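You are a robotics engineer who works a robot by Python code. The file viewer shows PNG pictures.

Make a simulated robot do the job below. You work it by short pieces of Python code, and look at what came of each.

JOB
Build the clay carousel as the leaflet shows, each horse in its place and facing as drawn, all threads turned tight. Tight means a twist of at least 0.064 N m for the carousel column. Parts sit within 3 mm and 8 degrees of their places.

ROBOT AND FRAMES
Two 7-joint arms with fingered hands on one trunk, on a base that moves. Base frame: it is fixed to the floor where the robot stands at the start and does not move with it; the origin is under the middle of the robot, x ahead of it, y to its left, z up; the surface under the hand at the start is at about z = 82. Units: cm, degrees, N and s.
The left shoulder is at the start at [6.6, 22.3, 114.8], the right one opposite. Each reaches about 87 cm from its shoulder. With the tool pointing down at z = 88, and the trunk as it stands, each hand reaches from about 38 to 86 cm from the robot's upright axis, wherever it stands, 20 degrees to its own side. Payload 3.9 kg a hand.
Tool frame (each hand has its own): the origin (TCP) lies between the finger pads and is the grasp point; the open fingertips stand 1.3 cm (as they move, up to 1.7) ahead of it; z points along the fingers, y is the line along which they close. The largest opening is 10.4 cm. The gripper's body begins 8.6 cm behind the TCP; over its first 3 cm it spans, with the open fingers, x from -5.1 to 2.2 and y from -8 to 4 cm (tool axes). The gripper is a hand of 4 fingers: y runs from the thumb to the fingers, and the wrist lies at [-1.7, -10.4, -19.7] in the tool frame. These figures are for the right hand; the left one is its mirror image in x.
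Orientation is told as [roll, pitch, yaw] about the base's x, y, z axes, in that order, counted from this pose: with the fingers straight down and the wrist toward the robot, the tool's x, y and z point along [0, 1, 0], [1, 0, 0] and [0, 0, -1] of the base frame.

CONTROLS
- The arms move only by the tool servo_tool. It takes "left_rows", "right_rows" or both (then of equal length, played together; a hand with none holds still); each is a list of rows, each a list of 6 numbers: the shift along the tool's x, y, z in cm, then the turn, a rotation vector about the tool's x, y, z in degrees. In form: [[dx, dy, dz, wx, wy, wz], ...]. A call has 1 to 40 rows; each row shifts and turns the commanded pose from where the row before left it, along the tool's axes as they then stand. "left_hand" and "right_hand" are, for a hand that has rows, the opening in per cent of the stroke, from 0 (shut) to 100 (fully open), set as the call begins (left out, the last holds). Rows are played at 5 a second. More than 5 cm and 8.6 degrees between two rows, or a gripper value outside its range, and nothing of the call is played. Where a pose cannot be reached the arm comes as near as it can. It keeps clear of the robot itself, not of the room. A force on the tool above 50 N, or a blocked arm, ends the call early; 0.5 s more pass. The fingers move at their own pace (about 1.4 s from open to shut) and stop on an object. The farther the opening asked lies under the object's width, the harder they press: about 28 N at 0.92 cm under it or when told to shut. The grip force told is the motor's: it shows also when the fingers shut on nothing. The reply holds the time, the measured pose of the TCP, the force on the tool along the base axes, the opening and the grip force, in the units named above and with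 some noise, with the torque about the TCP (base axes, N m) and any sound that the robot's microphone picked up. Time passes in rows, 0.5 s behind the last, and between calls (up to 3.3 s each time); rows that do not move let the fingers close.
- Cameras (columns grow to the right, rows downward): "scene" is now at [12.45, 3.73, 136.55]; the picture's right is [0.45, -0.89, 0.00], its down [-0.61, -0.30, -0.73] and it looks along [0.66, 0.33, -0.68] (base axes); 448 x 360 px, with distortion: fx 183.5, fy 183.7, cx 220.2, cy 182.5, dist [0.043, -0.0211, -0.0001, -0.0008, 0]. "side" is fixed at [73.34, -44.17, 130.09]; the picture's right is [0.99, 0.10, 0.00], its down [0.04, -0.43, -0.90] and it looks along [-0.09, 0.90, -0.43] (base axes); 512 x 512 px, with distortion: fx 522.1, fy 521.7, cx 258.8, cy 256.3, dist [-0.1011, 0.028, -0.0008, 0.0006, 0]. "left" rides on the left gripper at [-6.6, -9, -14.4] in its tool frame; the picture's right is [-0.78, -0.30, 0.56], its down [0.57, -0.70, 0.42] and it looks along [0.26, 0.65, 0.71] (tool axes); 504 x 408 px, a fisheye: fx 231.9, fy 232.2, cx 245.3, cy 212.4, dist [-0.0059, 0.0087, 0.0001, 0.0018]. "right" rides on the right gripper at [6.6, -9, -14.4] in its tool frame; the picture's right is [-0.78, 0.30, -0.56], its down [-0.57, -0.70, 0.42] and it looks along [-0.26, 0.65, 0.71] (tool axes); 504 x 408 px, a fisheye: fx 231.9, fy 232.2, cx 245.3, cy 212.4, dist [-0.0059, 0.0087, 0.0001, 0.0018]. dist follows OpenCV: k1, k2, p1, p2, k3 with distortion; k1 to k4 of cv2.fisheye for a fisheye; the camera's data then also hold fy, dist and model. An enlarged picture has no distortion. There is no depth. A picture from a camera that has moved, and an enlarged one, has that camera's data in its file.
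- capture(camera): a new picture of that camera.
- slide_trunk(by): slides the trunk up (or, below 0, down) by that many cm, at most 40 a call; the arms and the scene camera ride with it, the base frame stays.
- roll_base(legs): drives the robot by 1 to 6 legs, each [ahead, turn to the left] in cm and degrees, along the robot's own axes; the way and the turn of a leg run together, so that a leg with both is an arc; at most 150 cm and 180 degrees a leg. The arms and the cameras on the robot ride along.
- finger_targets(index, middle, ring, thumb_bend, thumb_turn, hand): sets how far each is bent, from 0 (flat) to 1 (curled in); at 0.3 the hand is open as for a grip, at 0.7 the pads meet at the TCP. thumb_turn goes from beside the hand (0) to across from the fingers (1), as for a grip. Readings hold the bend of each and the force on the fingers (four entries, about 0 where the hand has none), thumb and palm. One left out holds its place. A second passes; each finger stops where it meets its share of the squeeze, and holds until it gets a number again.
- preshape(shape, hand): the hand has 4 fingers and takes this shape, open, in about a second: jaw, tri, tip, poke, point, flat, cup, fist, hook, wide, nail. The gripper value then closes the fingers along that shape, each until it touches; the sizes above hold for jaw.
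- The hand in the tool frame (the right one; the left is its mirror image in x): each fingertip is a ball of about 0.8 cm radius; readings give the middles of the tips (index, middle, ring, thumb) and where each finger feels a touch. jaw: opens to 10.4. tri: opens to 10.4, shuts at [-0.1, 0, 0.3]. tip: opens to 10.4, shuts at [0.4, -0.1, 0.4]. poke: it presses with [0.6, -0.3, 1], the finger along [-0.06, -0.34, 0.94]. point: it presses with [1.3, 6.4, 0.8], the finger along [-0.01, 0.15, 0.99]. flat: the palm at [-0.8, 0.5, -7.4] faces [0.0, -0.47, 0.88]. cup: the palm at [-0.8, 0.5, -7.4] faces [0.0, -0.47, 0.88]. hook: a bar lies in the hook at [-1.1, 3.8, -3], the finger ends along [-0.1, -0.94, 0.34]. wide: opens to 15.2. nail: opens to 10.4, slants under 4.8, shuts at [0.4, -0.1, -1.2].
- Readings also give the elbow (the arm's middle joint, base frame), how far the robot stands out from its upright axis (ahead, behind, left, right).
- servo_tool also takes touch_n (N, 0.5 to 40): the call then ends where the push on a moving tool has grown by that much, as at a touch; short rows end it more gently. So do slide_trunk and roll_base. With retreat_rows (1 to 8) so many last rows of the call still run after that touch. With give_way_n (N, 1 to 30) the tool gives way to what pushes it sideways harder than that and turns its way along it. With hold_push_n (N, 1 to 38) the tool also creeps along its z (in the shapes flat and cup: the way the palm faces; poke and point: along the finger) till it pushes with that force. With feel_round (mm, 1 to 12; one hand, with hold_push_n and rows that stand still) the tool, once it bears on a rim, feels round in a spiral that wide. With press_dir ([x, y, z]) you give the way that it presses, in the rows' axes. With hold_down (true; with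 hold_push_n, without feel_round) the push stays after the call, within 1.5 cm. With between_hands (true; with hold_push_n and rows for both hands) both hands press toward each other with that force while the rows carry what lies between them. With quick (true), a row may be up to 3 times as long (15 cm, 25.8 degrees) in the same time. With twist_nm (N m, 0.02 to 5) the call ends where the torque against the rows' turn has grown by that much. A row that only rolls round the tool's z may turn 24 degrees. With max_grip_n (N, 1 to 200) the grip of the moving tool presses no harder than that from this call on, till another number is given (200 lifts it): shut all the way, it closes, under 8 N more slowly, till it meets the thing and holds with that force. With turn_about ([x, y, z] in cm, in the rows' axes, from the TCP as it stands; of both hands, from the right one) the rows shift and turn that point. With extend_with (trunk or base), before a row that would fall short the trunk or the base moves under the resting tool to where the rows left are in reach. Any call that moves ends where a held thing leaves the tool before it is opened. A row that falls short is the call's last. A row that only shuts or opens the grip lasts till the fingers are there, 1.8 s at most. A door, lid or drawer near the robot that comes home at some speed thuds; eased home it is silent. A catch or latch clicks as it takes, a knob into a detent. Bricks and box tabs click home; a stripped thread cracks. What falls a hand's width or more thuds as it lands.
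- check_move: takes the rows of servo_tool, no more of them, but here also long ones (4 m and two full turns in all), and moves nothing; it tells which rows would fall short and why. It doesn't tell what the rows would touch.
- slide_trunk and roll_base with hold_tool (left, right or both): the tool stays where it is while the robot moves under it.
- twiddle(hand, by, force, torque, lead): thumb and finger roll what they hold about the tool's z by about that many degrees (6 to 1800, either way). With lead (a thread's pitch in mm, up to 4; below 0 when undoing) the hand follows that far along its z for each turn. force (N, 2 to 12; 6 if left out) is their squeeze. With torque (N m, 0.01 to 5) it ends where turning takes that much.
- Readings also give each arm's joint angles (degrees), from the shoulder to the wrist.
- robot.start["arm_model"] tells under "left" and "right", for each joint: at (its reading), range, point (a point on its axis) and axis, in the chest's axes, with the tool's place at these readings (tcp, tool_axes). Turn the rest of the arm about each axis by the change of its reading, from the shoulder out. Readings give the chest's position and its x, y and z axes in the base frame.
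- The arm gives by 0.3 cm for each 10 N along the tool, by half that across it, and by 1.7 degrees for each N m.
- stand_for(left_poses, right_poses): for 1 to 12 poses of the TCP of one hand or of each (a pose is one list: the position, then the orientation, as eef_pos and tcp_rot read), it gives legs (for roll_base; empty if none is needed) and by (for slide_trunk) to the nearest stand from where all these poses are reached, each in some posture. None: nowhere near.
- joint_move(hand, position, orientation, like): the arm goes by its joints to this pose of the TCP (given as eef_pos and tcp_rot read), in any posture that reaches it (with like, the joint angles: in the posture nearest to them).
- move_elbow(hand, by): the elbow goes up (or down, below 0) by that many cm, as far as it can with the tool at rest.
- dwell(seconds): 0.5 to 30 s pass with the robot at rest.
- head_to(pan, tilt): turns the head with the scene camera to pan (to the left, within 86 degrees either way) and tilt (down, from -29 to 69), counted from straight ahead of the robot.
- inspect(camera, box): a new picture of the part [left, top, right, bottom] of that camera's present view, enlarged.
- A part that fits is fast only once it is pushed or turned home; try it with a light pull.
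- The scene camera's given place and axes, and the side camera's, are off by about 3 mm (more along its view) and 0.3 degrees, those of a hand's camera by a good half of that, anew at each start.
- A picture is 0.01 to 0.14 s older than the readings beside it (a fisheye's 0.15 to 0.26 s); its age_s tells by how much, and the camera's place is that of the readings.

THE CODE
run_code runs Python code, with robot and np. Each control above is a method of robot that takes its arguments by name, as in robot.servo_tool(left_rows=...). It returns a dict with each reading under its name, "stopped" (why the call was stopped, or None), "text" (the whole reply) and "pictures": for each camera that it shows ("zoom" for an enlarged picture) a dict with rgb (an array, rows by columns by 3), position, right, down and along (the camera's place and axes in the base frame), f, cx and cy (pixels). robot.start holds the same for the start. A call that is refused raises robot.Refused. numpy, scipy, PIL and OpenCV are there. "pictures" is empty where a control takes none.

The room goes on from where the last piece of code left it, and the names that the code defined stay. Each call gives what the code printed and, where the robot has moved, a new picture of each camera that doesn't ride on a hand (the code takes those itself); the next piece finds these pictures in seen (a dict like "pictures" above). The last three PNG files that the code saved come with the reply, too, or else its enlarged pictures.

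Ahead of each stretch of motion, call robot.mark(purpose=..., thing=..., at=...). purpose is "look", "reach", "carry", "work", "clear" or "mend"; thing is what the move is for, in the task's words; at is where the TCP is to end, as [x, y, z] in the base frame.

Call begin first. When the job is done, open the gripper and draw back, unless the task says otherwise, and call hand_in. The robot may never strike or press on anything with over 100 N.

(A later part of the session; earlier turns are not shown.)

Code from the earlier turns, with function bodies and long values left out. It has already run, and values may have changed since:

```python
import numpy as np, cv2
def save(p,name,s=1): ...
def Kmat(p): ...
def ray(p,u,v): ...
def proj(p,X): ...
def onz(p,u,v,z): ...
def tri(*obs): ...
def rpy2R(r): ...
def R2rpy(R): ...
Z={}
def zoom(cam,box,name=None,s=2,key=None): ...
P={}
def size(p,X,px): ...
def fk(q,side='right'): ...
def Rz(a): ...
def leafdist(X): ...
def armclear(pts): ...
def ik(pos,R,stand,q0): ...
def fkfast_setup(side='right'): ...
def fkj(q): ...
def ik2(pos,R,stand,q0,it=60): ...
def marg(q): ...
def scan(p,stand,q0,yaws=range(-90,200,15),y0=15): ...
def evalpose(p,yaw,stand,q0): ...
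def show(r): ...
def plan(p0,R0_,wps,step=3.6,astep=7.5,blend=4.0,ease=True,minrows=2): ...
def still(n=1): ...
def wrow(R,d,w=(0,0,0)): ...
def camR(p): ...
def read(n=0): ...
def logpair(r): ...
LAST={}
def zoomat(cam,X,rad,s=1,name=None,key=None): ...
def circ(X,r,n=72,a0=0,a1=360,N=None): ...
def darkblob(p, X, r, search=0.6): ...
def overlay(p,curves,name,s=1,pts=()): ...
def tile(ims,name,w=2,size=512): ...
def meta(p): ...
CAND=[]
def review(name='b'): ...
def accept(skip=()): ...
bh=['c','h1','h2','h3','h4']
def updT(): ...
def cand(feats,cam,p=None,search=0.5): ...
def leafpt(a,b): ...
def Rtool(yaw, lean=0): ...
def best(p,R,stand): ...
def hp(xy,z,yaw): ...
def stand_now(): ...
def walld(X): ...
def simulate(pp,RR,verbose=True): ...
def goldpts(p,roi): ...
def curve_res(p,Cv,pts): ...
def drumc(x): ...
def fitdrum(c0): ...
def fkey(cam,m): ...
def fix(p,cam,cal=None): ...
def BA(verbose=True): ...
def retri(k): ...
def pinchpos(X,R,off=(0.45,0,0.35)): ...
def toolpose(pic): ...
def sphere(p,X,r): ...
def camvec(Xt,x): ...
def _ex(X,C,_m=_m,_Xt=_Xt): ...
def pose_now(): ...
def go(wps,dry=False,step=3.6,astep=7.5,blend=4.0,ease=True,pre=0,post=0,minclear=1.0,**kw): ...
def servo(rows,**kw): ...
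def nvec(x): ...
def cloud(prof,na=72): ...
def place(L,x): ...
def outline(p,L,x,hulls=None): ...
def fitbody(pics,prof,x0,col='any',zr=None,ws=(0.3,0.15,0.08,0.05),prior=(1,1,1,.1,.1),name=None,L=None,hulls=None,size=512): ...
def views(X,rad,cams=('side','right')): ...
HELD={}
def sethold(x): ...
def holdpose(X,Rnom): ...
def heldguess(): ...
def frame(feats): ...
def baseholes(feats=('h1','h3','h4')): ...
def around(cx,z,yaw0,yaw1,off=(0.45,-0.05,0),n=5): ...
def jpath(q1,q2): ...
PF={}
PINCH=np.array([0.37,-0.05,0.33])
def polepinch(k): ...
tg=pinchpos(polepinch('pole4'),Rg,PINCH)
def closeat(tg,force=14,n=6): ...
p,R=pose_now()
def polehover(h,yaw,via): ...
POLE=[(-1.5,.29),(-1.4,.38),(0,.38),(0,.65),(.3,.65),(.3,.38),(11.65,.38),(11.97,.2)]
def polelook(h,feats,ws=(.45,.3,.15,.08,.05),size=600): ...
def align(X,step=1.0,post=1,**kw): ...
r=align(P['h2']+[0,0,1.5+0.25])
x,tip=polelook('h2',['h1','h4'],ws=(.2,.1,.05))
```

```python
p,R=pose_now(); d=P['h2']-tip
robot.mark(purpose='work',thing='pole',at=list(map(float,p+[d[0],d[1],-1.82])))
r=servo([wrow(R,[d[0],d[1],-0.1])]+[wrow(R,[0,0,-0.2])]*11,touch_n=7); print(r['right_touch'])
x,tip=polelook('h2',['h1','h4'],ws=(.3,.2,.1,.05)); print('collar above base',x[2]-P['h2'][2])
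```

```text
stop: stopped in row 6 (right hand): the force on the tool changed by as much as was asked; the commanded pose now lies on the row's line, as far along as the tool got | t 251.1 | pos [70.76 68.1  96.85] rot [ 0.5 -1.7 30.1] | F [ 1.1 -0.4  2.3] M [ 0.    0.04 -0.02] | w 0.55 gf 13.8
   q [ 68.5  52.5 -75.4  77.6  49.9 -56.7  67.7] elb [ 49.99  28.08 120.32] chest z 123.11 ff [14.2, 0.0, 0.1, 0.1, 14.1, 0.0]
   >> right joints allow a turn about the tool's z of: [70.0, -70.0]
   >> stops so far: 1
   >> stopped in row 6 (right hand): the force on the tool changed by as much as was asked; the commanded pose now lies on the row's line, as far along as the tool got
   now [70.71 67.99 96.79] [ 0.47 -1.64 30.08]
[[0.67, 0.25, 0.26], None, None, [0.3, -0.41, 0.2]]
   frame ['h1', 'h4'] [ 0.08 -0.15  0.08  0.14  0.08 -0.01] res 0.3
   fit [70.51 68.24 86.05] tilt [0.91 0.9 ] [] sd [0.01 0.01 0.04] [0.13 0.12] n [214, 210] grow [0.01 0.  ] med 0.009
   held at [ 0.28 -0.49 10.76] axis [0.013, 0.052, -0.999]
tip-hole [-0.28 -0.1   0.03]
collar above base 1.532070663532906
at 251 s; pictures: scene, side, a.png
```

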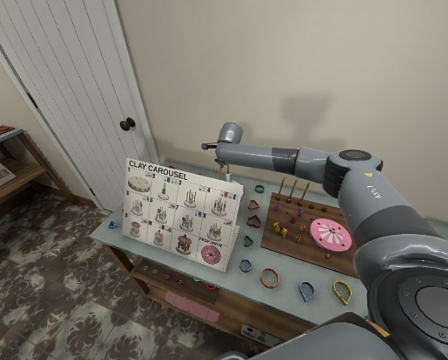

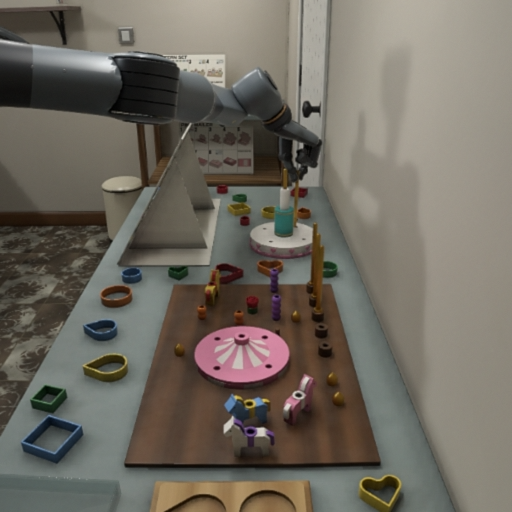

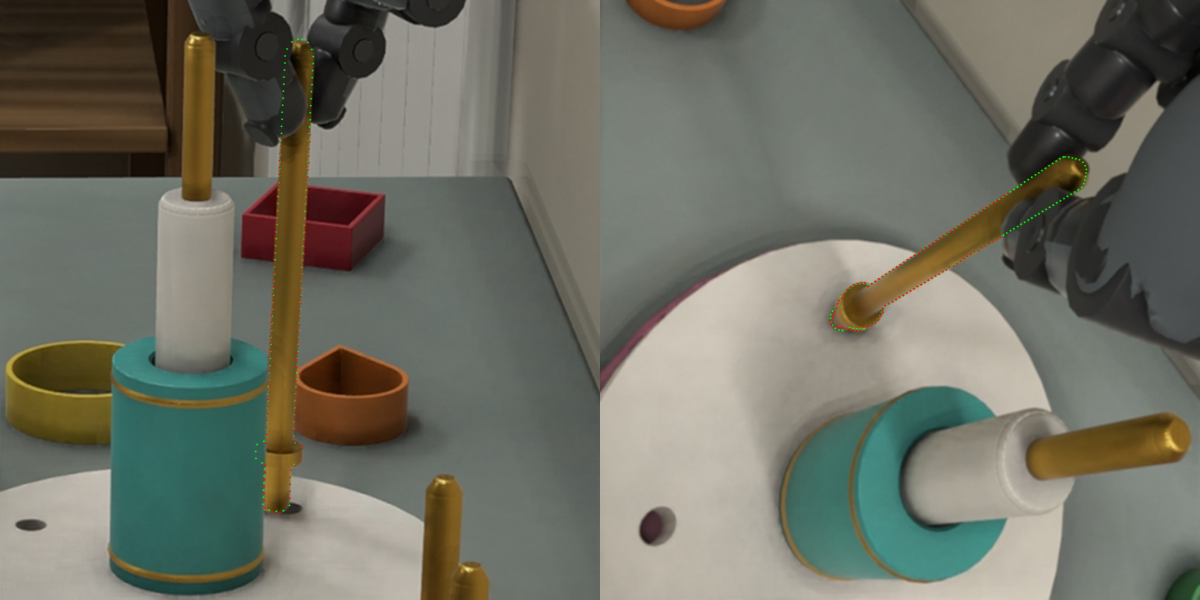

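```python
robot.mark(purpose='mend',thing='pole',at=[70.9,68.0,97.0])
p,R=pose_now()
r=servo([wrow(R,[0.05,0,0.45]),wrow(R,[0.05,0,0.1])]+still(1))
x,tip=polelook('h2',['h1','h4'],ws=(.3,.2,.1,.05))
for i in range(3):
    p,R=pose_now(); d=P['h2']-tip
    if np.hypot(*d[:2])<0.04 and -d[2]<0.25: break
    r=servo([wrow(R,[d[0],d[1],min(0,d[2]+0.14)])]+still(1))
    x,tip=polelook('h2',['h1','h4'],ws=(.2,.1,.05))
```

```text
stop: None | t 251.7 | pos [70.92 68.   97.2 ] rot [ 0.3 -1.5 30. ] | F [ 0.1 -0.1  1. ] M [ 0.02 -0.01 -0.05] | w 0.55 gf 13.9
   q [ 68.8  52.6 -75.1  77.4  50.5 -57.   67.1] elb [ 49.85  28.15 120.79] chest z 123.12 ff [13.6, 0.0, 0.0, 0.2, 13.5, 0.0]
   >> right joints allow a turn about the tool's z of: [70.0, -70.0]
   >> stops so far: 1
   now [70.93 67.97 97.24] [ 0.37 -1.5  30.01]
   frame ['h1', 'h4'] [-0.06  0.07  0.04 -0.01 -0.05  0.01] res 1.3
   fit [70.51 67.94 86.39] tilt [1.91 2.27] [] sd [0.01 0.01 0.05] [0.13 0.11] n [212, 207] grow [ 0.01 -0.  ] med 0.008
   held at [ 0.11 -0.62 10.78] axis [0.025, 0.074, -0.997]
tip-hole [-0.31 -0.44  0.37]
stop: None | t 252.3 | pos [71.21 68.33 97.02] rot [ 0.3 -1.5 30. ] | F [-0.1  0.5 -0.3] M [-0.03  0.02 -0.01] | w 0.55 gf 14.0
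   q [ 69.   51.5 -75.2  75.7  50.7 -56.7  66.5] elb [ 50.05  28.68 120.25] chest z 123.12 ff [13.6, 0.0, 0.0, 0.0, 13.6, 0.0]
   >> right joints allow a turn about the tool's z of: [60.0, -70.0]
   >> stops so far: 1
   now [71.25 68.42 97.06] [ 0.41 -1.51 30.03]
   frame ['h1', 'h4'] [ 0.06  0.24 -0.08 -0.16  0.01 -0.09] res 0.3
   fit [70.73 68.19 86.32] tilt [2.03 2.43] [] sd [0.01 0.01 0.03] [0.11 0.11] n [218, 204] grow [ 0.01 -0.  ] med 0.007
   held at [ 0.12 -0.69 10.73] axis [0.026, 0.076, -0.997]
tip-hole [-0.09 -0.19  0.3 ]
stop: None | t 252.8 | pos [71.27 68.62 96.88] rot [ 0.4 -1.5 30.2] | F [-0.3 -0.1  0.6] M [-0.01  0.    0.  ] | w 0.53 gf 13.7
   q [ 69.1  51.1 -75.3  75.1  50.7 -56.5  66.4] elb [ 49.7   28.96 120.6 ] chest z 123.12 ff [12.5, 0.0, 0.0, 0.0, 12.5, 0.0]
   >> right joints allow a turn about the tool's z of: [60.0, -70.0]
   >> stops so far: 1
   now [71.23 68.55 96.85] [ 0.36 -1.5  30.13]
   frame ['h1', 'h4'] [ 0.13  0.   -0.03 -0.02  0.07 -0.08] res 0.6
   fit [70.81 68.33 86.24] tilt [2.   2.58] [] sd [0.01 0.01 0.03] [0.1  0.12] n [217, 203] grow [ 0.01 -0.  ] med 0.008
   held at [ 0.09 -0.74 10.65] axis [0.026, 0.079, -0.997]
tip-hole [-0.01 -0.06  0.22]
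stop: None | t 253.3 | pos [71.45 68.55 96.79] rot [ 0.3 -1.5 30. ] | F [-1.8 -0.1 -0.3] M [ 0.01 -0.01 -0.02] | w 0.53 gf 13.7
   q [ 69.1  50.9 -75.3  74.7  50.7 -56.4  66.2] elb [ 49.77  29.33 120.4 ] chest z 123.12 ff [12.4, 0.0, 0.0, 0.0, 12.4, 0.0]
   >> right joints allow a turn about the tool's z of: [60.0, -70.0]
   >> stops so far: 1
   now [71.37 68.52 96.89] [ 0.35 -1.47 29.98]
   frame ['h1', 'h4'] [-0.02  0.01  0.01  0.02 -0.03 -0.01] res 0.3
   fit [70.89 68.44 86.16] tilt [1.96 2.59] [] sd [0.01 0.01 0.03] [0.11 0.11] n [216, 204] grow [ 0.01 -0.  ] med 0.008
   held at [ 0.07 -0.69 10.74] axis [0.029, 0.077, -0.997]
tip-hole [0.07 0.05 0.14]
at 253 s; pictures: scene, side, a.png
```

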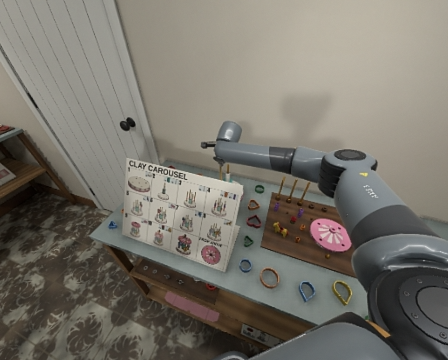

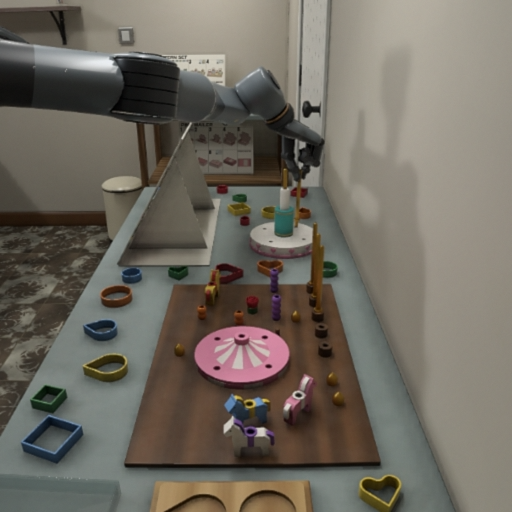

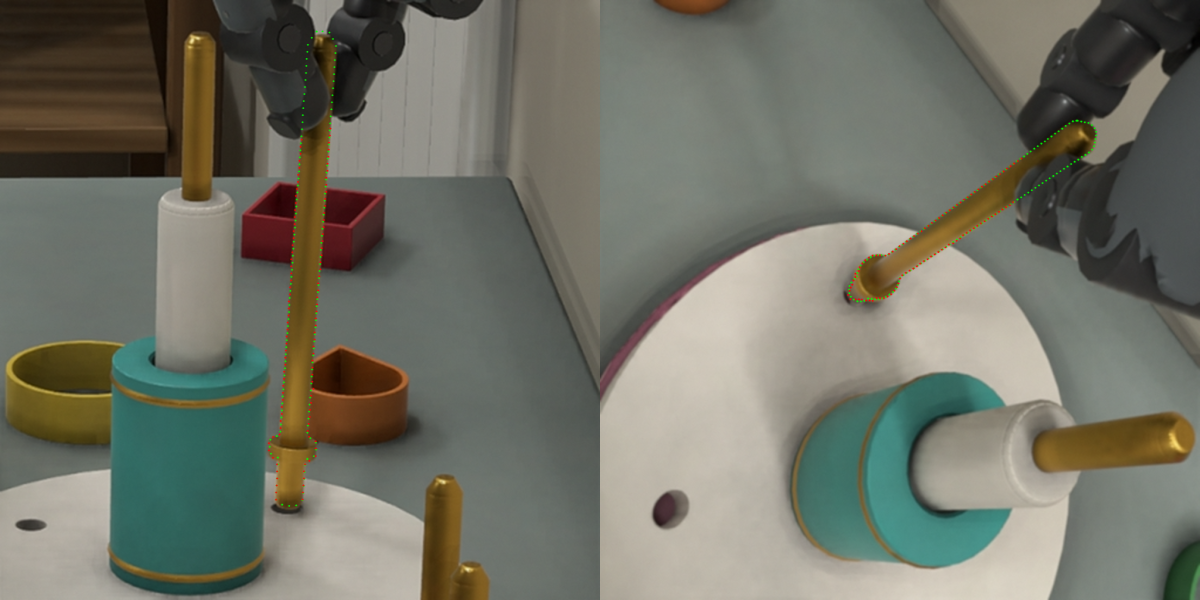

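```python
p,R=pose_now(); d=P['h2']-tip
robot.mark(purpose='work',thing='pole',at=[70.9,68.0,95.2])
r=servo([wrow(R,[d[0]*.8,d[1]*.8,-0.1])]+[wrow(R,[-0.01,-0.01,-0.12])]*4,touch_n=2.5); print(r['right_touch'])
x,tip=polelook('h2',['h1','h4'],ws=(.3,.2,.1,.05)); print('collar above base',x[2]-P['h2'][2])
```

```text
stop: None | t 254.6 | pos [71.36 68.45 96.23] rot [ 0.3 -1.5 30. ] | F [0.3 0.3 0. ] M [-0.01  0.   -0.02] | w 0.53 gf 13.6
   q [ 68.7  50.6 -75.4  74.4  50.3 -55.9  66.4] elb [ 49.94  28.94 120.18] chest z 123.12 ff [12.5, 0.0, 0.0, 0.0, 12.4, 0.1]
   >> right joints allow a turn about the tool's z of: [60.0, -70.0]
   >> stops so far: 1
   now [71.42 68.5  96.27] [ 0.43 -1.52 30.  ]
[[0.65, 0.33, 0.3], None, None, [0.19, -0.24, 0.14]]
   frame ['h1', 'h4'] [ 0.   -0.02 -0.14 -0.04 -0.02 -0.03] res 1.0
   fit [70.87 68.41 85.64] tilt [2.17 2.83] [] sd [0.01 0.01 0.03] [0.11 0.13] n [213, 192] grow [ 0.01 -0.  ] med 0.007
   held at [ 0.07 -0.76 10.72] axis [0.032, 0.083, -0.996]
tip-hole [ 0.05  0.02 -0.38]
collar above base 1.1145932709071644
at 255 s; pictures: scene, side, a.png
```

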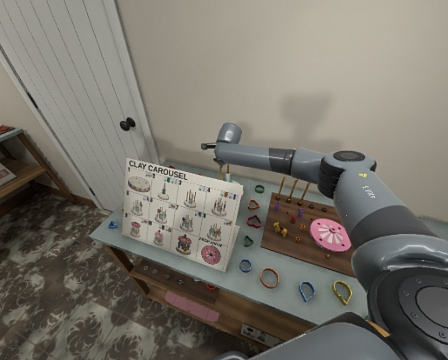

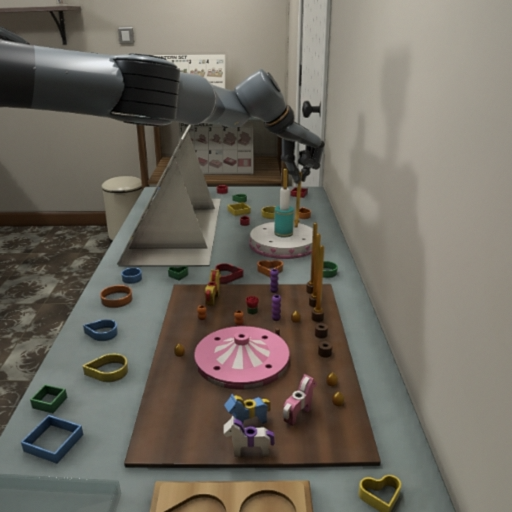

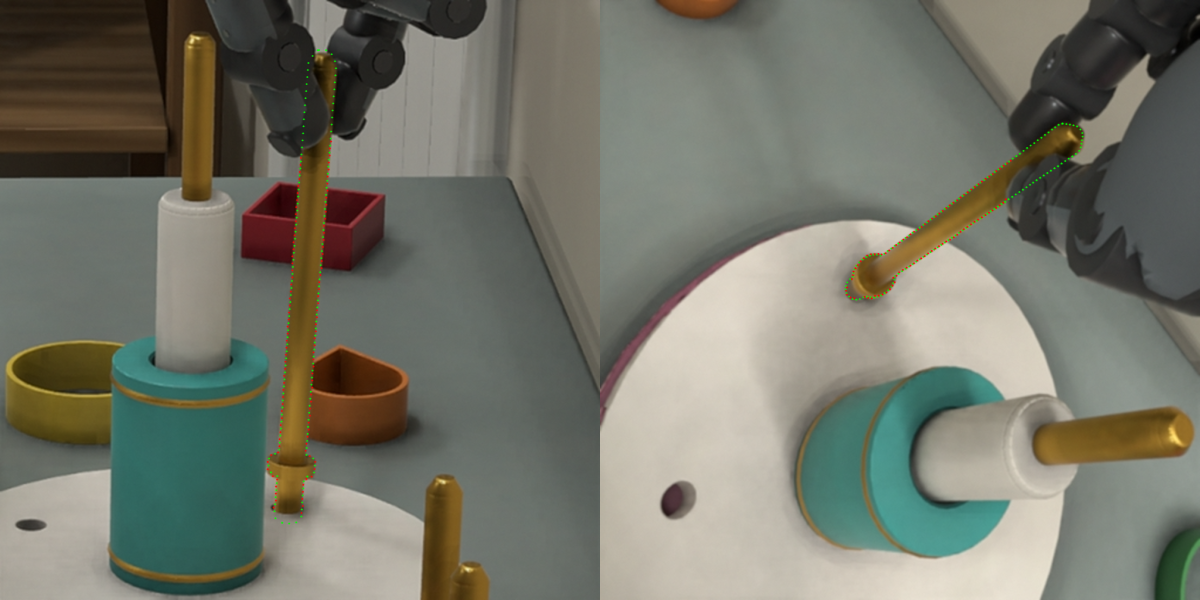

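```python
p,R=pose_now(); top=place(np.array([[0,0,10.6]]),x)[0]; d=P['h2']-top; print(d)
r=servo([wrow(R,[d[0]/2,d[1]/2,-0.08])]*2+[wrow(R,[0,0,-0.2])]*9,touch_n=10); print(r['right_touch'])
HELD['n']=R.T@np.array([0,0,1.]); HELD['t']=np.array([0.3,0,10.7])
x,tip=polelook('h2',['h1','h4'],ws=(.4,.3,.2,.1,.05)); print('collar above base',x[2]-P['h2'][2])
```

```text
[ -0.5   -0.61 -11.69]
stop: stopped in row 11 (right hand): the force on the tool changed by as much as was asked; the commanded pose now lies on the row's line, as far along as the tool got | t 257.5 | pos [70.88 68.04 95.27] rot [ 0.4 -1.9 29.9] | F [ 0.5 -1.   2.8] M [0.02 0.01 0.  ] | w 0.54 gf 14.1
   q [ 66.9  51.3 -75.2  76.3  47.8 -55.7  68.5] elb [ 50.03  28.33 119.48] chest z 123.13 ff [13.3, 0.0, 0.0, 0.1, 13.0, 0.0]
   >> right joints allow a turn about the tool's z of: [60.0, -70.0]
   >> heard: snap
   >> stops so far: 1
   >> stopped in row 11 (right hand): the force on the tool changed by as much as was asked; the commanded pose now lies on the row's line, as far along as the tool got
   now [70.81 68.03 95.27] [ 0.42 -1.94 29.89]
[[0.59, 0.33, 0.27], None, None, [0.17, -0.31, 0.23]]
   frame ['h1', 'h4'] [ 0.06 -0.04  0.01  0.04  0.04 -0.04] res 0.4
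   fit [70.8  68.36 84.56] tilt [-0.2  0.1] [] sd [0.01 0.01 0.06] [0.14 0.13] n [189, 183] grow [0.01 0.  ] med 0.007
   held at [ 0.22 -0.24 10.74] axis [0.01, 0.033, -0.999]
tip-hole [ 0.03  0.03 -1.46]
collar above base 0.03838527891142007
at 257 s; pictures: scene, side, a.png
```

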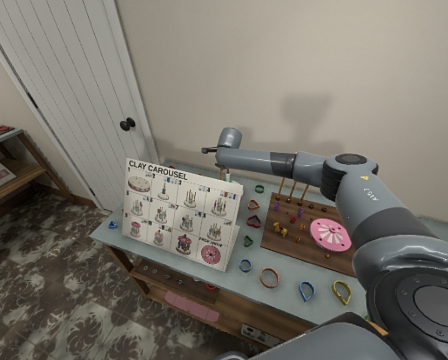

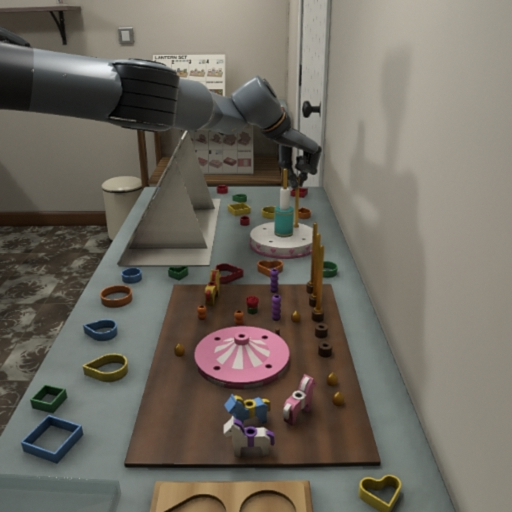

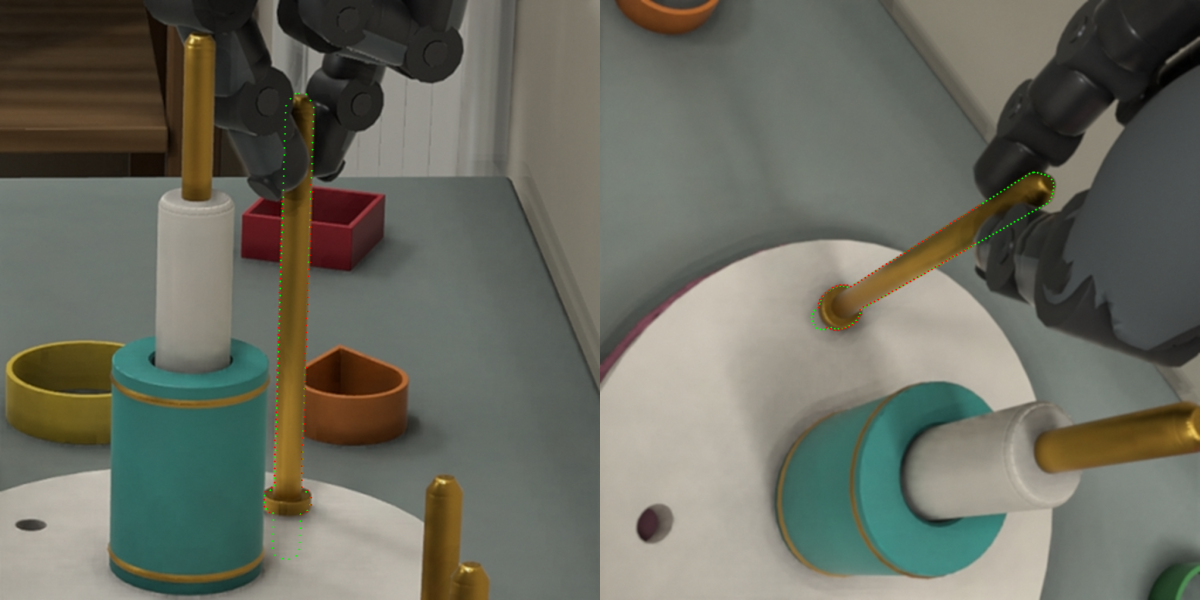

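```python
def pull(f=1.8,n=8):
    p,R=pose_now(); F0=LAST['r']['right_contact_force'][2]
    r=servo([wrow(R,[0,0,0.06])]*n,touch_n=float(np.clip(F0,0,8)+f)); return r
robot.mark(purpose='work',thing='pole',at=[70.8,68.0,95.5])
r=pull()
x,tip=polelook('h2',['h1','h4'],ws=(.3,.2,.1,.05)); print('collar above base',x[2]-P['h2'][2])
```

```text
stop: None | t 259.6 | pos [70.81 67.98 95.43] rot [-0.1 -1.4 30. ] | F [ 1.   0.8 -2.7] M [ 0.04 -0.01  0.02] | w 0.47 gf 14.1
   q [ 67.2  51.4 -75.   76.5  48.5 -56.5  67.8] elb [ 49.87  28.31 119.97] chest z 123.2 ff [13.6, 0.0, 0.1, 0.0, 12.5, 0.0]
   >> right joints allow a turn about the tool's z of: [60.0, -70.0]
   >> stops so far: 1
   now [70.78 67.95 95.4 ] [-0.11 -1.41 29.95]
   frame ['h1', 'h4'] [ 0.01 -0.08  0.01  0.01  0.05  0.07] res 0.9
   fit [70.73 68.39 84.62] tilt [-0.21 -0.19] [] sd [0.01 0.01 0.05] [0.14 0.13] n [191, 184] grow [0.01 0.  ] med 0.007
   held at [ 0.41 -0.12 10.8 ] axis [-0.003, 0.021, -1.0]
tip-hole [-0.03  0.07 -1.4 ]
collar above base 0.10015541784682114
at 260 s; pictures: scene, side, a.png
```

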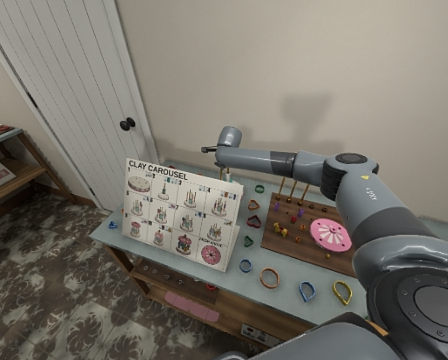

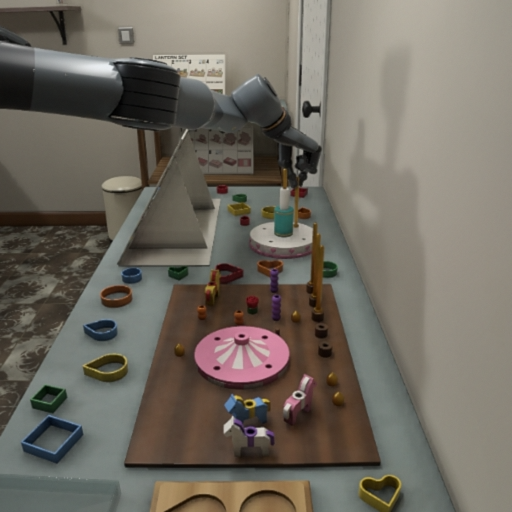

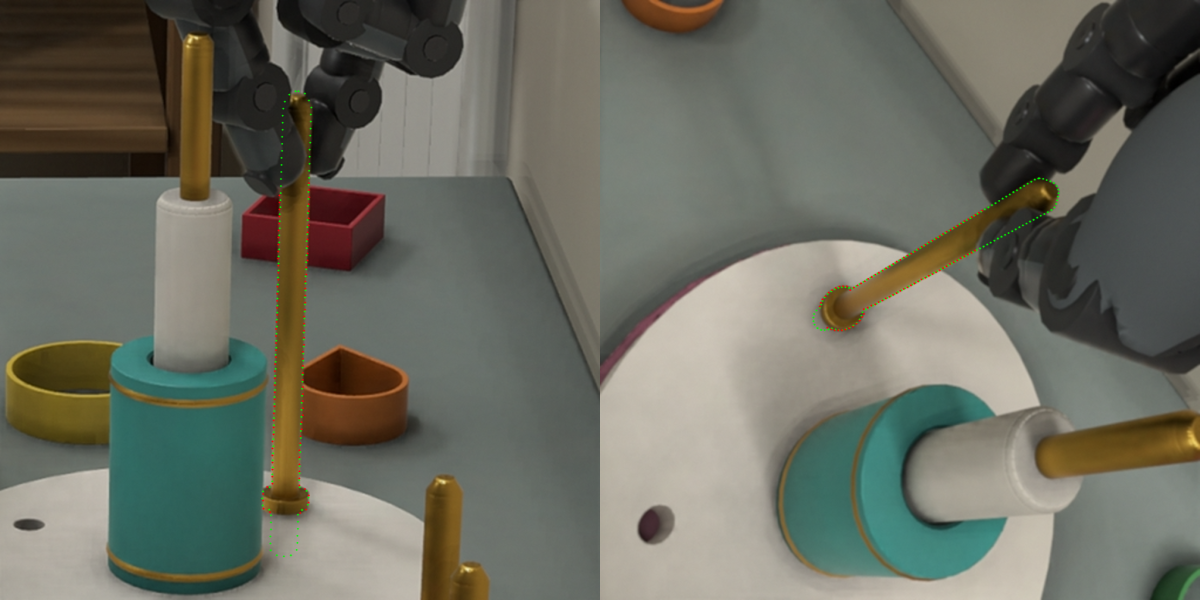

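```python
def fetchpole(k,via,yaw=15):
    Rg=Rtool(yaw); tg=pinchpos(polepinch(k),Rg,PINCH)
    robot.mark(purpose='reach',thing='pole',at=list(map(float,tg)))
    r=go(via+[(tg+[0,0,5],Rg),(tg+[-0.1,-0.05,-0.08],Rg)],step=3.4,blend=2.0,post=1,right_hand=26)
    frame(['roof_h2','roof_h3','purpleB','purpleA','pink']); p,R=pose_now(); print('left',tg-p)
    ims=[overlay(v,[circ(polepinch(k)+[0,0,1.1],.38,16)],None) for v in views(tg,3,('side','right'))]; tile(ims,'a',size=450)
    return tg
p,R=pose_now()
robot.mark(purpose='clear',thing='pole',at=list(map(float,p+[0,0,7])))
r=go([(p+[0,0,7],R)],pre=2,right_hand=22)
tg=fetchpole('pole3',[([74,55,104],25)])
b=baseholes(('h1','h3','h4'))
```

```text
sim: leaflet arm 6.8 cam 9.8 wall 7.1 margin 52 [ 72.  55. -72.  80.  54. -63.  65.] elb [ 50.  28. 123.]
stop: None | t 262.0 | pos [ 70.83  67.9  102.36] rot [ 0.1 -1.5 29.9] | F [ 0.8  0.1 -0.4] M [-0.03  0.03  0.01] | w 2.41 gf 0.1
   q [ 71.5  54.5 -71.   79.9  53.3 -63.1  63.8] elb [ 50.25  27.61 122.22] chest z 123.08 ff [0.0, 0.0, 0.0, 0.0, 0.1, 0.0]
   >> right joints allow a turn about the tool's z of: [70.0, -70.0]
   >> stops so far: 1
   now [ 70.87  67.94 102.37] [ 0.01 -1.45 29.86]
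   sim: leaflet arm 11.1 cam 12.2 wall 5.3 margin 33 [ 42. 105. -73. 109.  52. -36.  75.] elb [ 43.   5. 130.]
stop: None | t 265.4 | pos [75.71 31.3  95.23] rot [ 0.3  0.2 15.3] | F [ 0.6 -0.7  0. ] M [0.02 0.   0.01] | w 2.72 gf 0.0
   q [ 40.7 104.9 -71.5 108.2  52.9 -35.3  74.4] elb [ 43.49   4.83 130.04] chest z 123.32 ff [0.0, 0.1, 0.0, 0.0, 0.0, 0.0]
   >> right joints allow a turn about the tool's z of: [140.0, -20.0]
   >> stops so far: 1
   now [75.71 31.34 95.23] [ 0.32  0.2  15.32]
   frame ['roof_h2', 'roof_h3', 'purpleB', 'purpleA', 'pink'] [ 0.08 -0.13 -0.1  -0.07  0.05  0.  ] res 0.9
left [ 0.21 -0.09 -0.11]
   h1 [-0.02 -0.02  0.  ] 0.43 0.17
   h3 [0.47 3.29 0.  ] 0.49 1.16
   h4 [-0.   -0.01  0.  ] 0.43 0.17
at 265 s; pictures: scene, side, a.png
```

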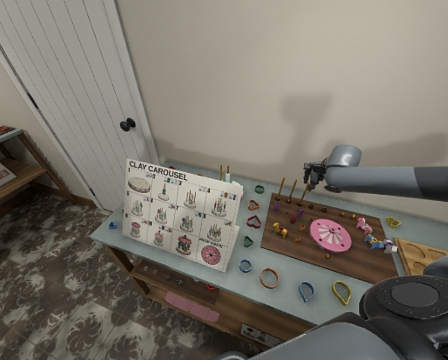

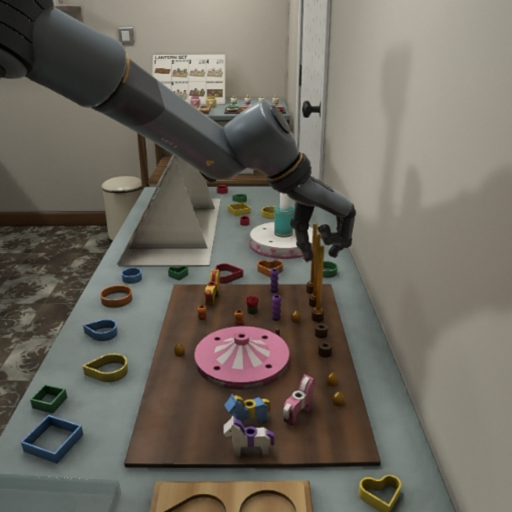

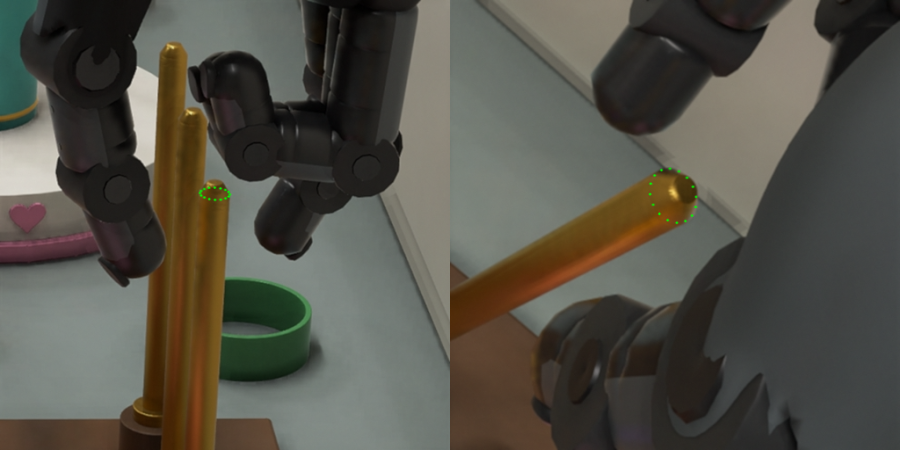

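```python
r=closeat(tg); assert r['right_touch'][0] and r['right_touch'][3]
def polehover(h,yaw,via,gap=0.9):
    p,R=pose_now(); HELD['t']=np.array([0.33,-0.2,10.8]); HELD['n']=np.array([0,0.02,-1.])
    robot.mark(purpose='carry',thing='pole',at=list(map(float,holdpose(P[h],Rtool(yaw))[0])))
    tp,Rt=holdpose(P[h]+[0,0,1.5+gap],Rtool(yaw))
    p0=p+[0,0,2.2]
    rows1,_,_=plan(p,R,[(p0,R)],step=0.9,ease=False)
    rows2,pp,RR=plan(p0,R,[(p+[0,0,5],R)]+via+[(tp+[0,0,4.5],Rt),(tp,Rt)],step=3.2,blend=2.5)
    rows=rows1+rows2+still(2); t=robot.check_move(right_rows=rows)['text']; assert 'every row is in reach' in t,t
    assert simulate(pp,RR)>1
    r=servo(rows); print('   tips',r['right_fingertips'],r['right_touch'])
polehover('h1',90,[([71,32,103],25),([65,48,103],65),([63.5,60,103],88)])
x,tip=polelook('h1',['h1','h4','h3'])
```

```text
stop: None | t 267.3 | pos [75.96 31.24 95.19] rot [ 0.3  0.2 15.3] | F [0.6 0.5 0.1] M [ 0.01 -0.01 -0.02] | w 0.64 gf 13.8
   q [ 40.7 104.8 -71.5 107.8  53.  -35.   74.1] elb [ 43.49   4.83 130.04] chest z 123.32 ff [11.5, 0.0, 0.0, 0.0, 11.2, 0.0]
   >> right joints allow a turn about the tool's z of: [160.0, -20.0]
   >> stops so far: 1
   now [75.97 31.25 95.17] [ 0.33  0.15 15.25]
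   tips [[0.71, 0.49, 0.33], [-1.1, -0.41, -5.15], [-3.02, -0.67, -6.0], [-0.15, -1.1, 0.18]] [[0.47, 0.12, 0.28], None, None, [0.12, -0.69, 0.22]]
   sim: leaflet arm 11.0 cam 7.0 wall 6.1 margin 22 [ 64.  60. -63.  83.  93. -48. -15.] elb [ 50.  24. 121.]
stop: None | t 271.8 | pos [64.04 66.52 97.48] rot [ 0.  -1.1 89.8] | F [0.5 1.1 0.3] M [-0.02  0.02  0.  ] | w 0.62 gf 14.2
   q [ 65.4  60.6 -65.4  83.2  94.2 -47.4 -14. ] elb [ 50.34  23.97 121.07] chest z 122.76 ff [13.0, 0.0, 0.0, 0.0, 13.0, 0.1]
   >> right joints allow a turn about the tool's z of: [150.0, -50.0]
   >> stops so far: 1
   now [64.06 66.64 97.48] [-0.04 -1.14 89.77]
   tips [[0.76, 0.63, 0.31], [-1.09, -0.32, -5.73], [-3.0, -0.45, -6.4], [0.04, -1.1, 0.19]] [[0.5, 0.11, 0.32], None, None, [0.2, -0.56, 0.14]]
   frame ['h4', 'h3'] [ 0.01  0.25 -0.17 -0.31 -0.01 -0.04] res 0.4
   fit [63.9  66.24 86.96] tilt [-0.43 -0.23] [] sd [0.01 0.02 0.03] [0.09 0.21] n [211, 191] grow [0.02 0.  ] med 0.005
   held at [ 0.3  -0.36 10.51] axis [0.005, 0.013, -1.0]
tip-hole [ 0.21 -0.11  0.95]
at 272 s; pictures: scene, side, a.png
```

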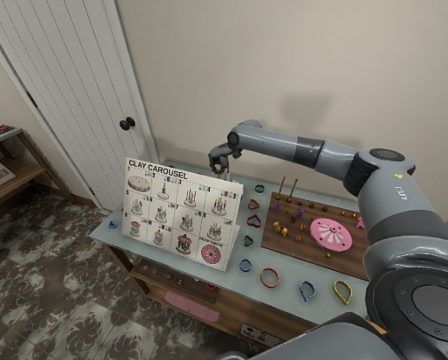

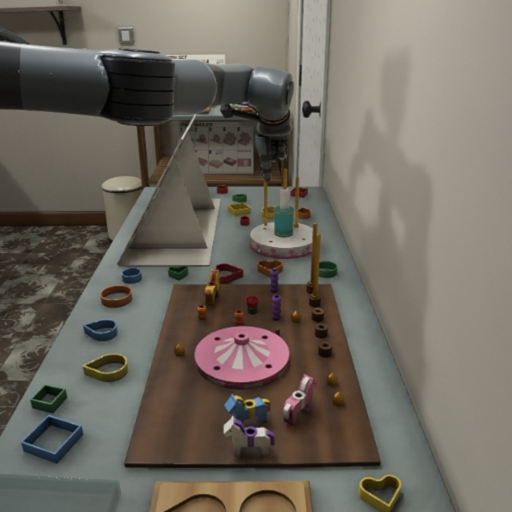

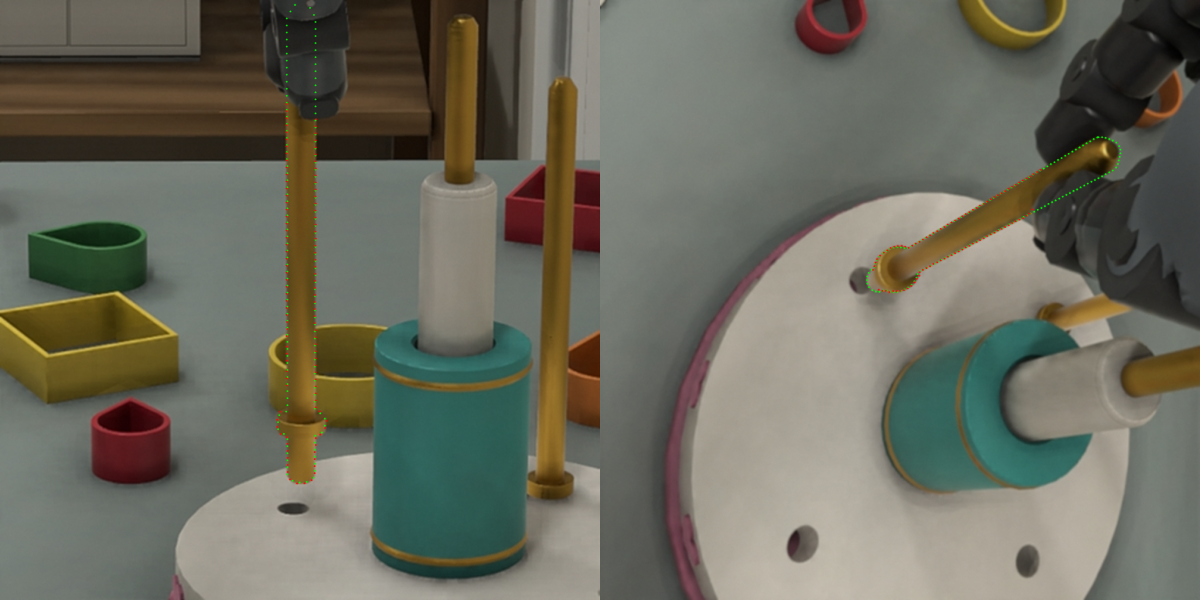

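```python
cand(['h4','h3','h1'],'right'); review('b'); print([(c[0],round(c[4],2),round(c[5],2)) for c in CAND])
accept(); BA()
x=fitbody(views(P['h1']+[0,0,6.0],7),POLE,x,'gold',ws=(.15,.08,.05),zr=(-2,9.5)); sethold(x)
tip=place(np.array([[0,0,-1.5]]),x)[0]; print('tip-hole',tip-P['h1'],P['h1'])
tile([overlay(v,[circ(P['h1'],.435,30),circ(tip,.3,20)],None,2) for v in views(P['h1']+[0,0,.6],1.5)],'a',size=600)
```

```text
[('h4', np.float64(0.44), 0.16), ('h3', np.float64(0.44), 0.16), ('h1', np.float64(0.44), 0.26)]
side [-0.16 -0.05  0.45  0.07  0.14 -0.05] +- [0.11 0.12 0.13 0.05 0.05 0.06]
scene [ 0.29 -0.08 -0.76 -0.02  0.06 -0.11] +- [0.08 0.11 0.1  0.07 0.06 0.06]
right [ 0.09 -0.04 -0.58  0.04  0.01 -0.12] +- [0.05 0.04 0.1  0.07 0.08 0.06]
rms 0.007 worst [('h4_0', 'scene', 0.026), ('h1_0', 'scene', 0.021), ('h3_0', 'scene', 0.018), ('orangeB', 'scene', 0.016)]
   fit [63.82 66.42 86.86] tilt [-0.01  0.16] [] sd [0.03 0.05 0.13] [0.31 0.52] n [24, 102] grow [-0.01  0.01] med 0.007
   held at [ 0.29 -0.33 10.64] axis [-0.001, 0.021, -1.0]
tip-hole [0.32 0.04 0.65] [63.49 66.38 84.71]
at 272 s; pictures: b.png, a.png
```

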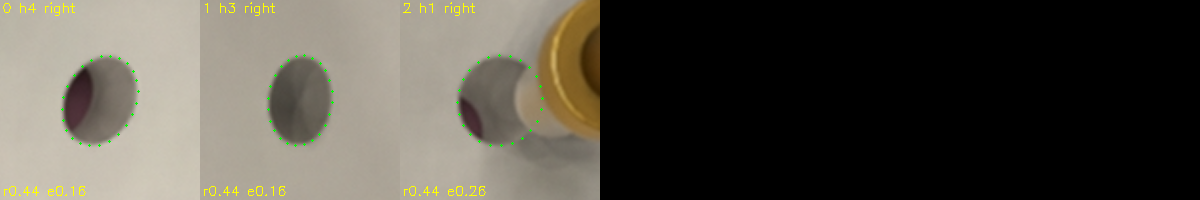

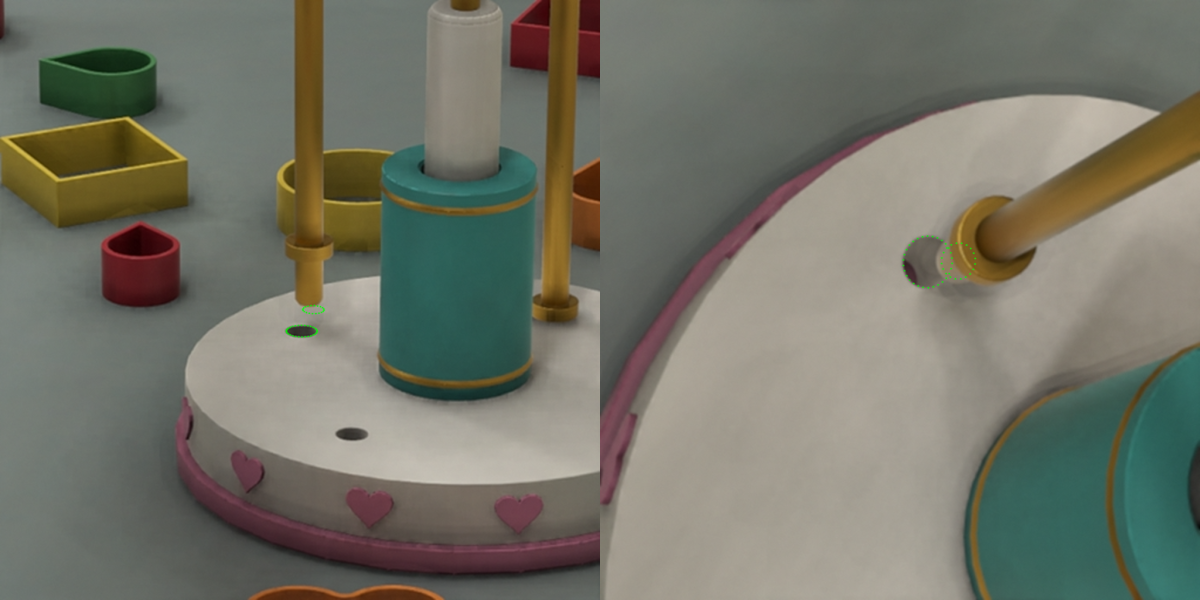

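```python
def refresh():
    P['c']=np.mean([P[f] for f in bh[1:]],0)
    for k in ['pole1','pole2','rose','orangeA','finA','finB','finC','finD']: retri(k)
    for k in ['pole2','pole1']:
        X0=P[k].copy(); X0[2]-=11.97
        PF[k]=fitbody([fix(Z['poles_side'],'side'),fix(Z['poles_scene'],'scene')],POLE[2:],np.r_[X0,0,0],'gold',ws=(.15,.08,.05),zr=[(10.5,12.5),None],prior=(.3,.3,.3,.02,.02))
refresh()
x[:3]+=[-0.15,0,0.25]
x=fitbody(views(P['h1']+[0,0,6.0],7),POLE,x,'gold',ws=(.3,.15,.08,.05),zr=(-2,9.5)); sethold(x)
tip=place(np.array([[0,0,-1.5]]),x)[0]; print('tip-hole',tip-P['h1'])
def nudge(h,feats,tip,gap=0.15):
    p,R=pose_now(); d=P[h]-tip
    servo([wrow(R,[d[0],d[1],min(0,d[2]+gap)])]+still(2))
    return polelook(h,feats,ws=(.25,.12,.05))
x,tip=nudge('h1',['h4','h3'],tip,0.2)
```

```text
fit [75.07 36.46 84.5 ] tilt [ 0.01 -0.07] [] sd [0.05 0.03 0.03] [0.27 0.16] n [33, 269] grow [-0.01  0.  ] med 0.004
   fit [74.54 41.21 84.51] tilt [-0.17 -0.14] [] sd [0.05 0.03 0.03] [0.25 0.17] n [42, 263] grow [0.01 0.  ] med 0.004
   fit [63.7  66.3  87.13] tilt [-0.52 -0.58] [] sd [0.01 0.02 0.03] [0.12 0.24] n [212, 191] grow [0.01 0.  ] med 0.006
   held at [ 0.41 -0.45 10.37] axis [0.008, 0.008, -1.0]
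tip-hole [ 0.22 -0.07  0.92]
stop: None | t 272.5 | pos [63.89 66.48 96.82] rot [-0.1 -1.1 89.7] | F [ 0.1 -0.2 -0.4] M [-0.02  0.01 -0.04] | w 0.62 gf 13.5
   q [ 65.8  60.6 -67.2  83.4  94.5 -45.9 -13.8] elb [ 50.52  24.   121.45] chest z 122.94 ff [13.0, 0.0, 0.0, 0.0, 13.0, 0.1]
   >> right joints allow a turn about the tool's z of: [150.0, -50.0]
   >> stops so far: 1
   now [63.91 66.56 96.85] [-0.1  -1.16 89.72]
   frame ['h4', 'h3'] [-0.03 -0.01 -0.03 -0.03 -0.    0.04] res 0.5
   fit [63.49 66.35 86.52] tilt [-0.54 -0.75] [] sd [0.01 0.02 0.04] [0.11 0.25] n [209, 192] grow [0.01 0.  ] med 0.009
   held at [ 0.43 -0.43 10.34] axis [0.008, 0.007, -1.0]
tip-hole [ 0.   -0.01  0.31]
at 273 s; pictures: scene, side, a.png
```

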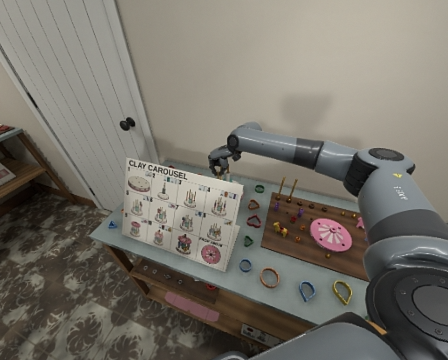

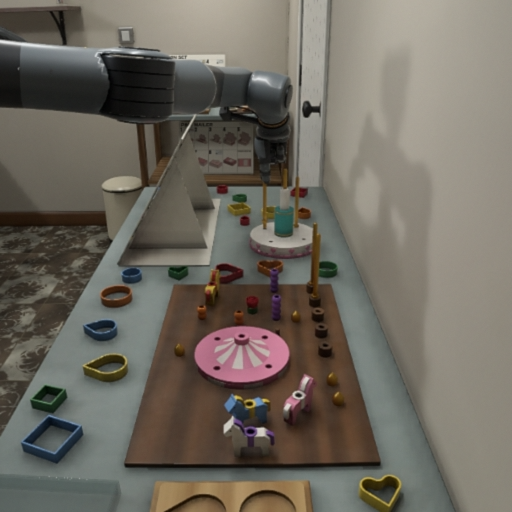

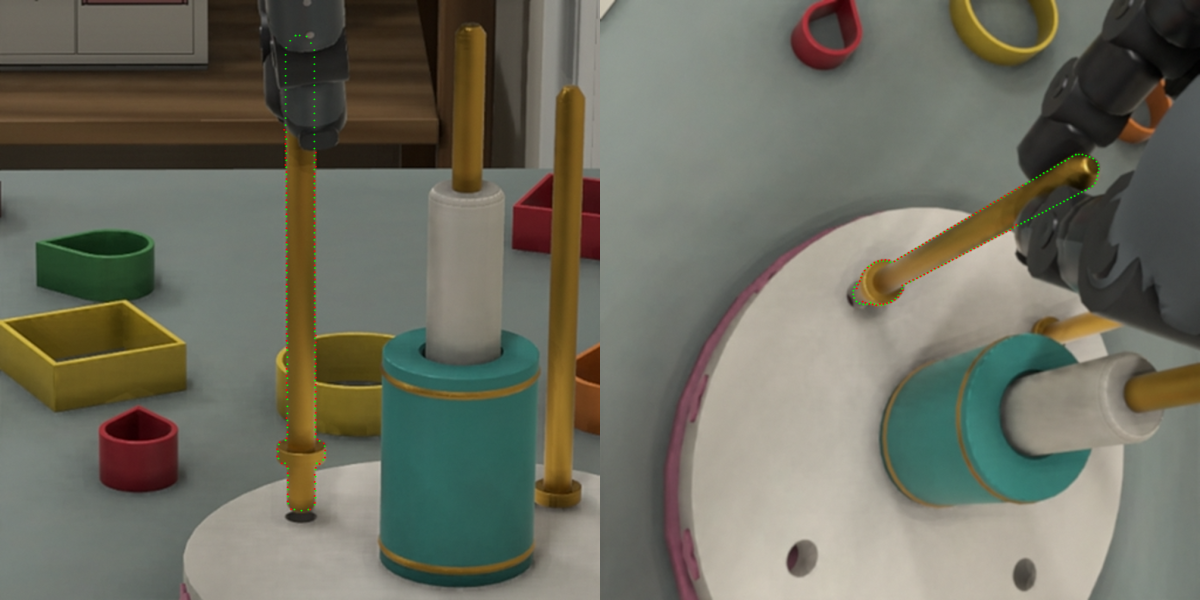

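```python
def seatpole(h,feats,x,tip):
    p,R=pose_now(); d=P[h]-tip
    robot.mark(purpose='work',thing='pole',at=list(map(float,p+[d[0],d[1],d[2]-1.5])))
    n=int(np.ceil((-d[2]+0.4)/0.14))
    r=servo([wrow(R,[d[0]*.7,d[1]*.7,-0.14])]+[wrow(R,[0,0,-0.14])]*(n-1),touch_n=2.5)
    x,tip=polelook(h,feats,ws=(.25,.12,.05))
    if tip[2]-P[h][2]>-0.15: print('NOT IN'); return False,x,tip
    p,R=pose_now(); d=P[h]-place(np.array([[0,0,10.6]]),x)[0]
    r=servo([wrow(R,[d[0]/2,d[1]/2,-0.15])]*2+[wrow(R,[0,0,-0.2])]*10,touch_n=10)
    snap='snap' in r['text']
    if snap: r=pull(1.2,7)
    HELD['n']=pose_now()[1].T@np.array([0,0,1.])
    frame(feats); x=fitbody(views(P[h]+[0,0,6.0],7),POLE[2:],np.r_[P[h],0,0],'gold',ws=(.3,.15,.08,.05),zr=(-2,9.5),name='a',size=600); print('collar',x[:3]-P[h],'snap',snap)
    return snap,x,tip
ok,x,tip=seatpole('h1',['h4','h3'],x,tip)
```

```text
stop: None | t 274.1 | pos [63.89 66.42 96.09] rot [-0.1 -1.2 89.7] | F [0.  0.1 0.1] M [ 0.01  0.01 -0.01] | w 0.62 gf 13.8
   q [ 65.   60.4 -67.3  83.3  94.2 -45.1 -14.1] elb [ 50.75  24.15 120.89] chest z 122.93 ff [13.0, 0.0, 0.0, 0.0, 13.0, 0.1]
   >> right joints allow a turn about the tool's z of: [150.0, -50.0]
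   >> stops so far: 1
   now [63.85 66.46 96.06] [-0.06 -1.19 89.74]
   frame ['h4', 'h3'] [ 0.08  0.03 -0.07 -0.11  0.1  -0.02] res 0.8
   fit [63.5  66.32 85.71] tilt [-0.5  -1.47] [] sd [0.01 0.02 0.04] [0.1  0.23] n [194, 189] grow [0.01 0.  ] med 0.007
   held at [ 0.43 -0.32 10.39] axis [0.007, -0.005, -1.0]
tip-hole [ 0.02 -0.02 -0.5 ]
stop: stopped in row 11 (right hand): the force on the tool changed by as much as was asked; the commanded pose now lies on the row's line, as far along as the tool got | t 276.7 | pos [63.97 66.66 95.17] rot [-0.3 -1.5 89.7] | F [-1.5 -0.9  2. ] M [-0.01  0.01  0.03] | w 0.62 gf 14.4
   q [ 64.2  59.1 -67.2  81.9  93.5 -44.3 -14.7] elb [ 50.4   24.64 120.43] chest z 122.99 ff [12.9, 0.1, 0.1, 0.0, 13.9, 0.1]
   >> right joints allow a turn about the tool's z of: [150.0, -40.0]
   >> heard: snap
   >> stops so far: 1
   >> stopped in row 11 (right hand): the force on the tool changed by as much as was asked; the commanded pose now lies on the row's line, as far along as the tool got
   now [63.97 66.74 95.14] [-0.31 -1.48 89.73]
stop: None | t 278.2 | pos [64.05 66.66 95.18] rot [ 0.  -0.6 89.7] | F [ 0.9 -0.7 -2.9] M [ 0.03 -0.01  0.  ] | w 0.59 gf 14.3
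   q [ 64.5  59.  -67.2  81.9  93.6 -45.2 -14.4] elb [ 50.76  24.67 120.56] chest z 122.92 ff [12.4, 0.0, 0.1, 0.0, 12.3, 0.1]
   >> right joints allow a turn about the tool's z of: [150.0, -50.0]
   >> stops so far: 1
   now [64.07 66.67 95.23] [-0.03 -0.69 89.73]
   frame ['h4', 'h3'] [-0.11 -0.06  0.01  0.02 -0.04  0.12] res 0.8
   fit [63.48 66.38 84.75] tilt [0.08 0.02] [] sd [0.01 0.02 0.02] [0.1  0.21] n [223, 186] grow [0.01 0.  ] med 0.006
collar [-0.01 -0.    0.04] snap True
at 278 s; pictures: scene, side, a.png
```

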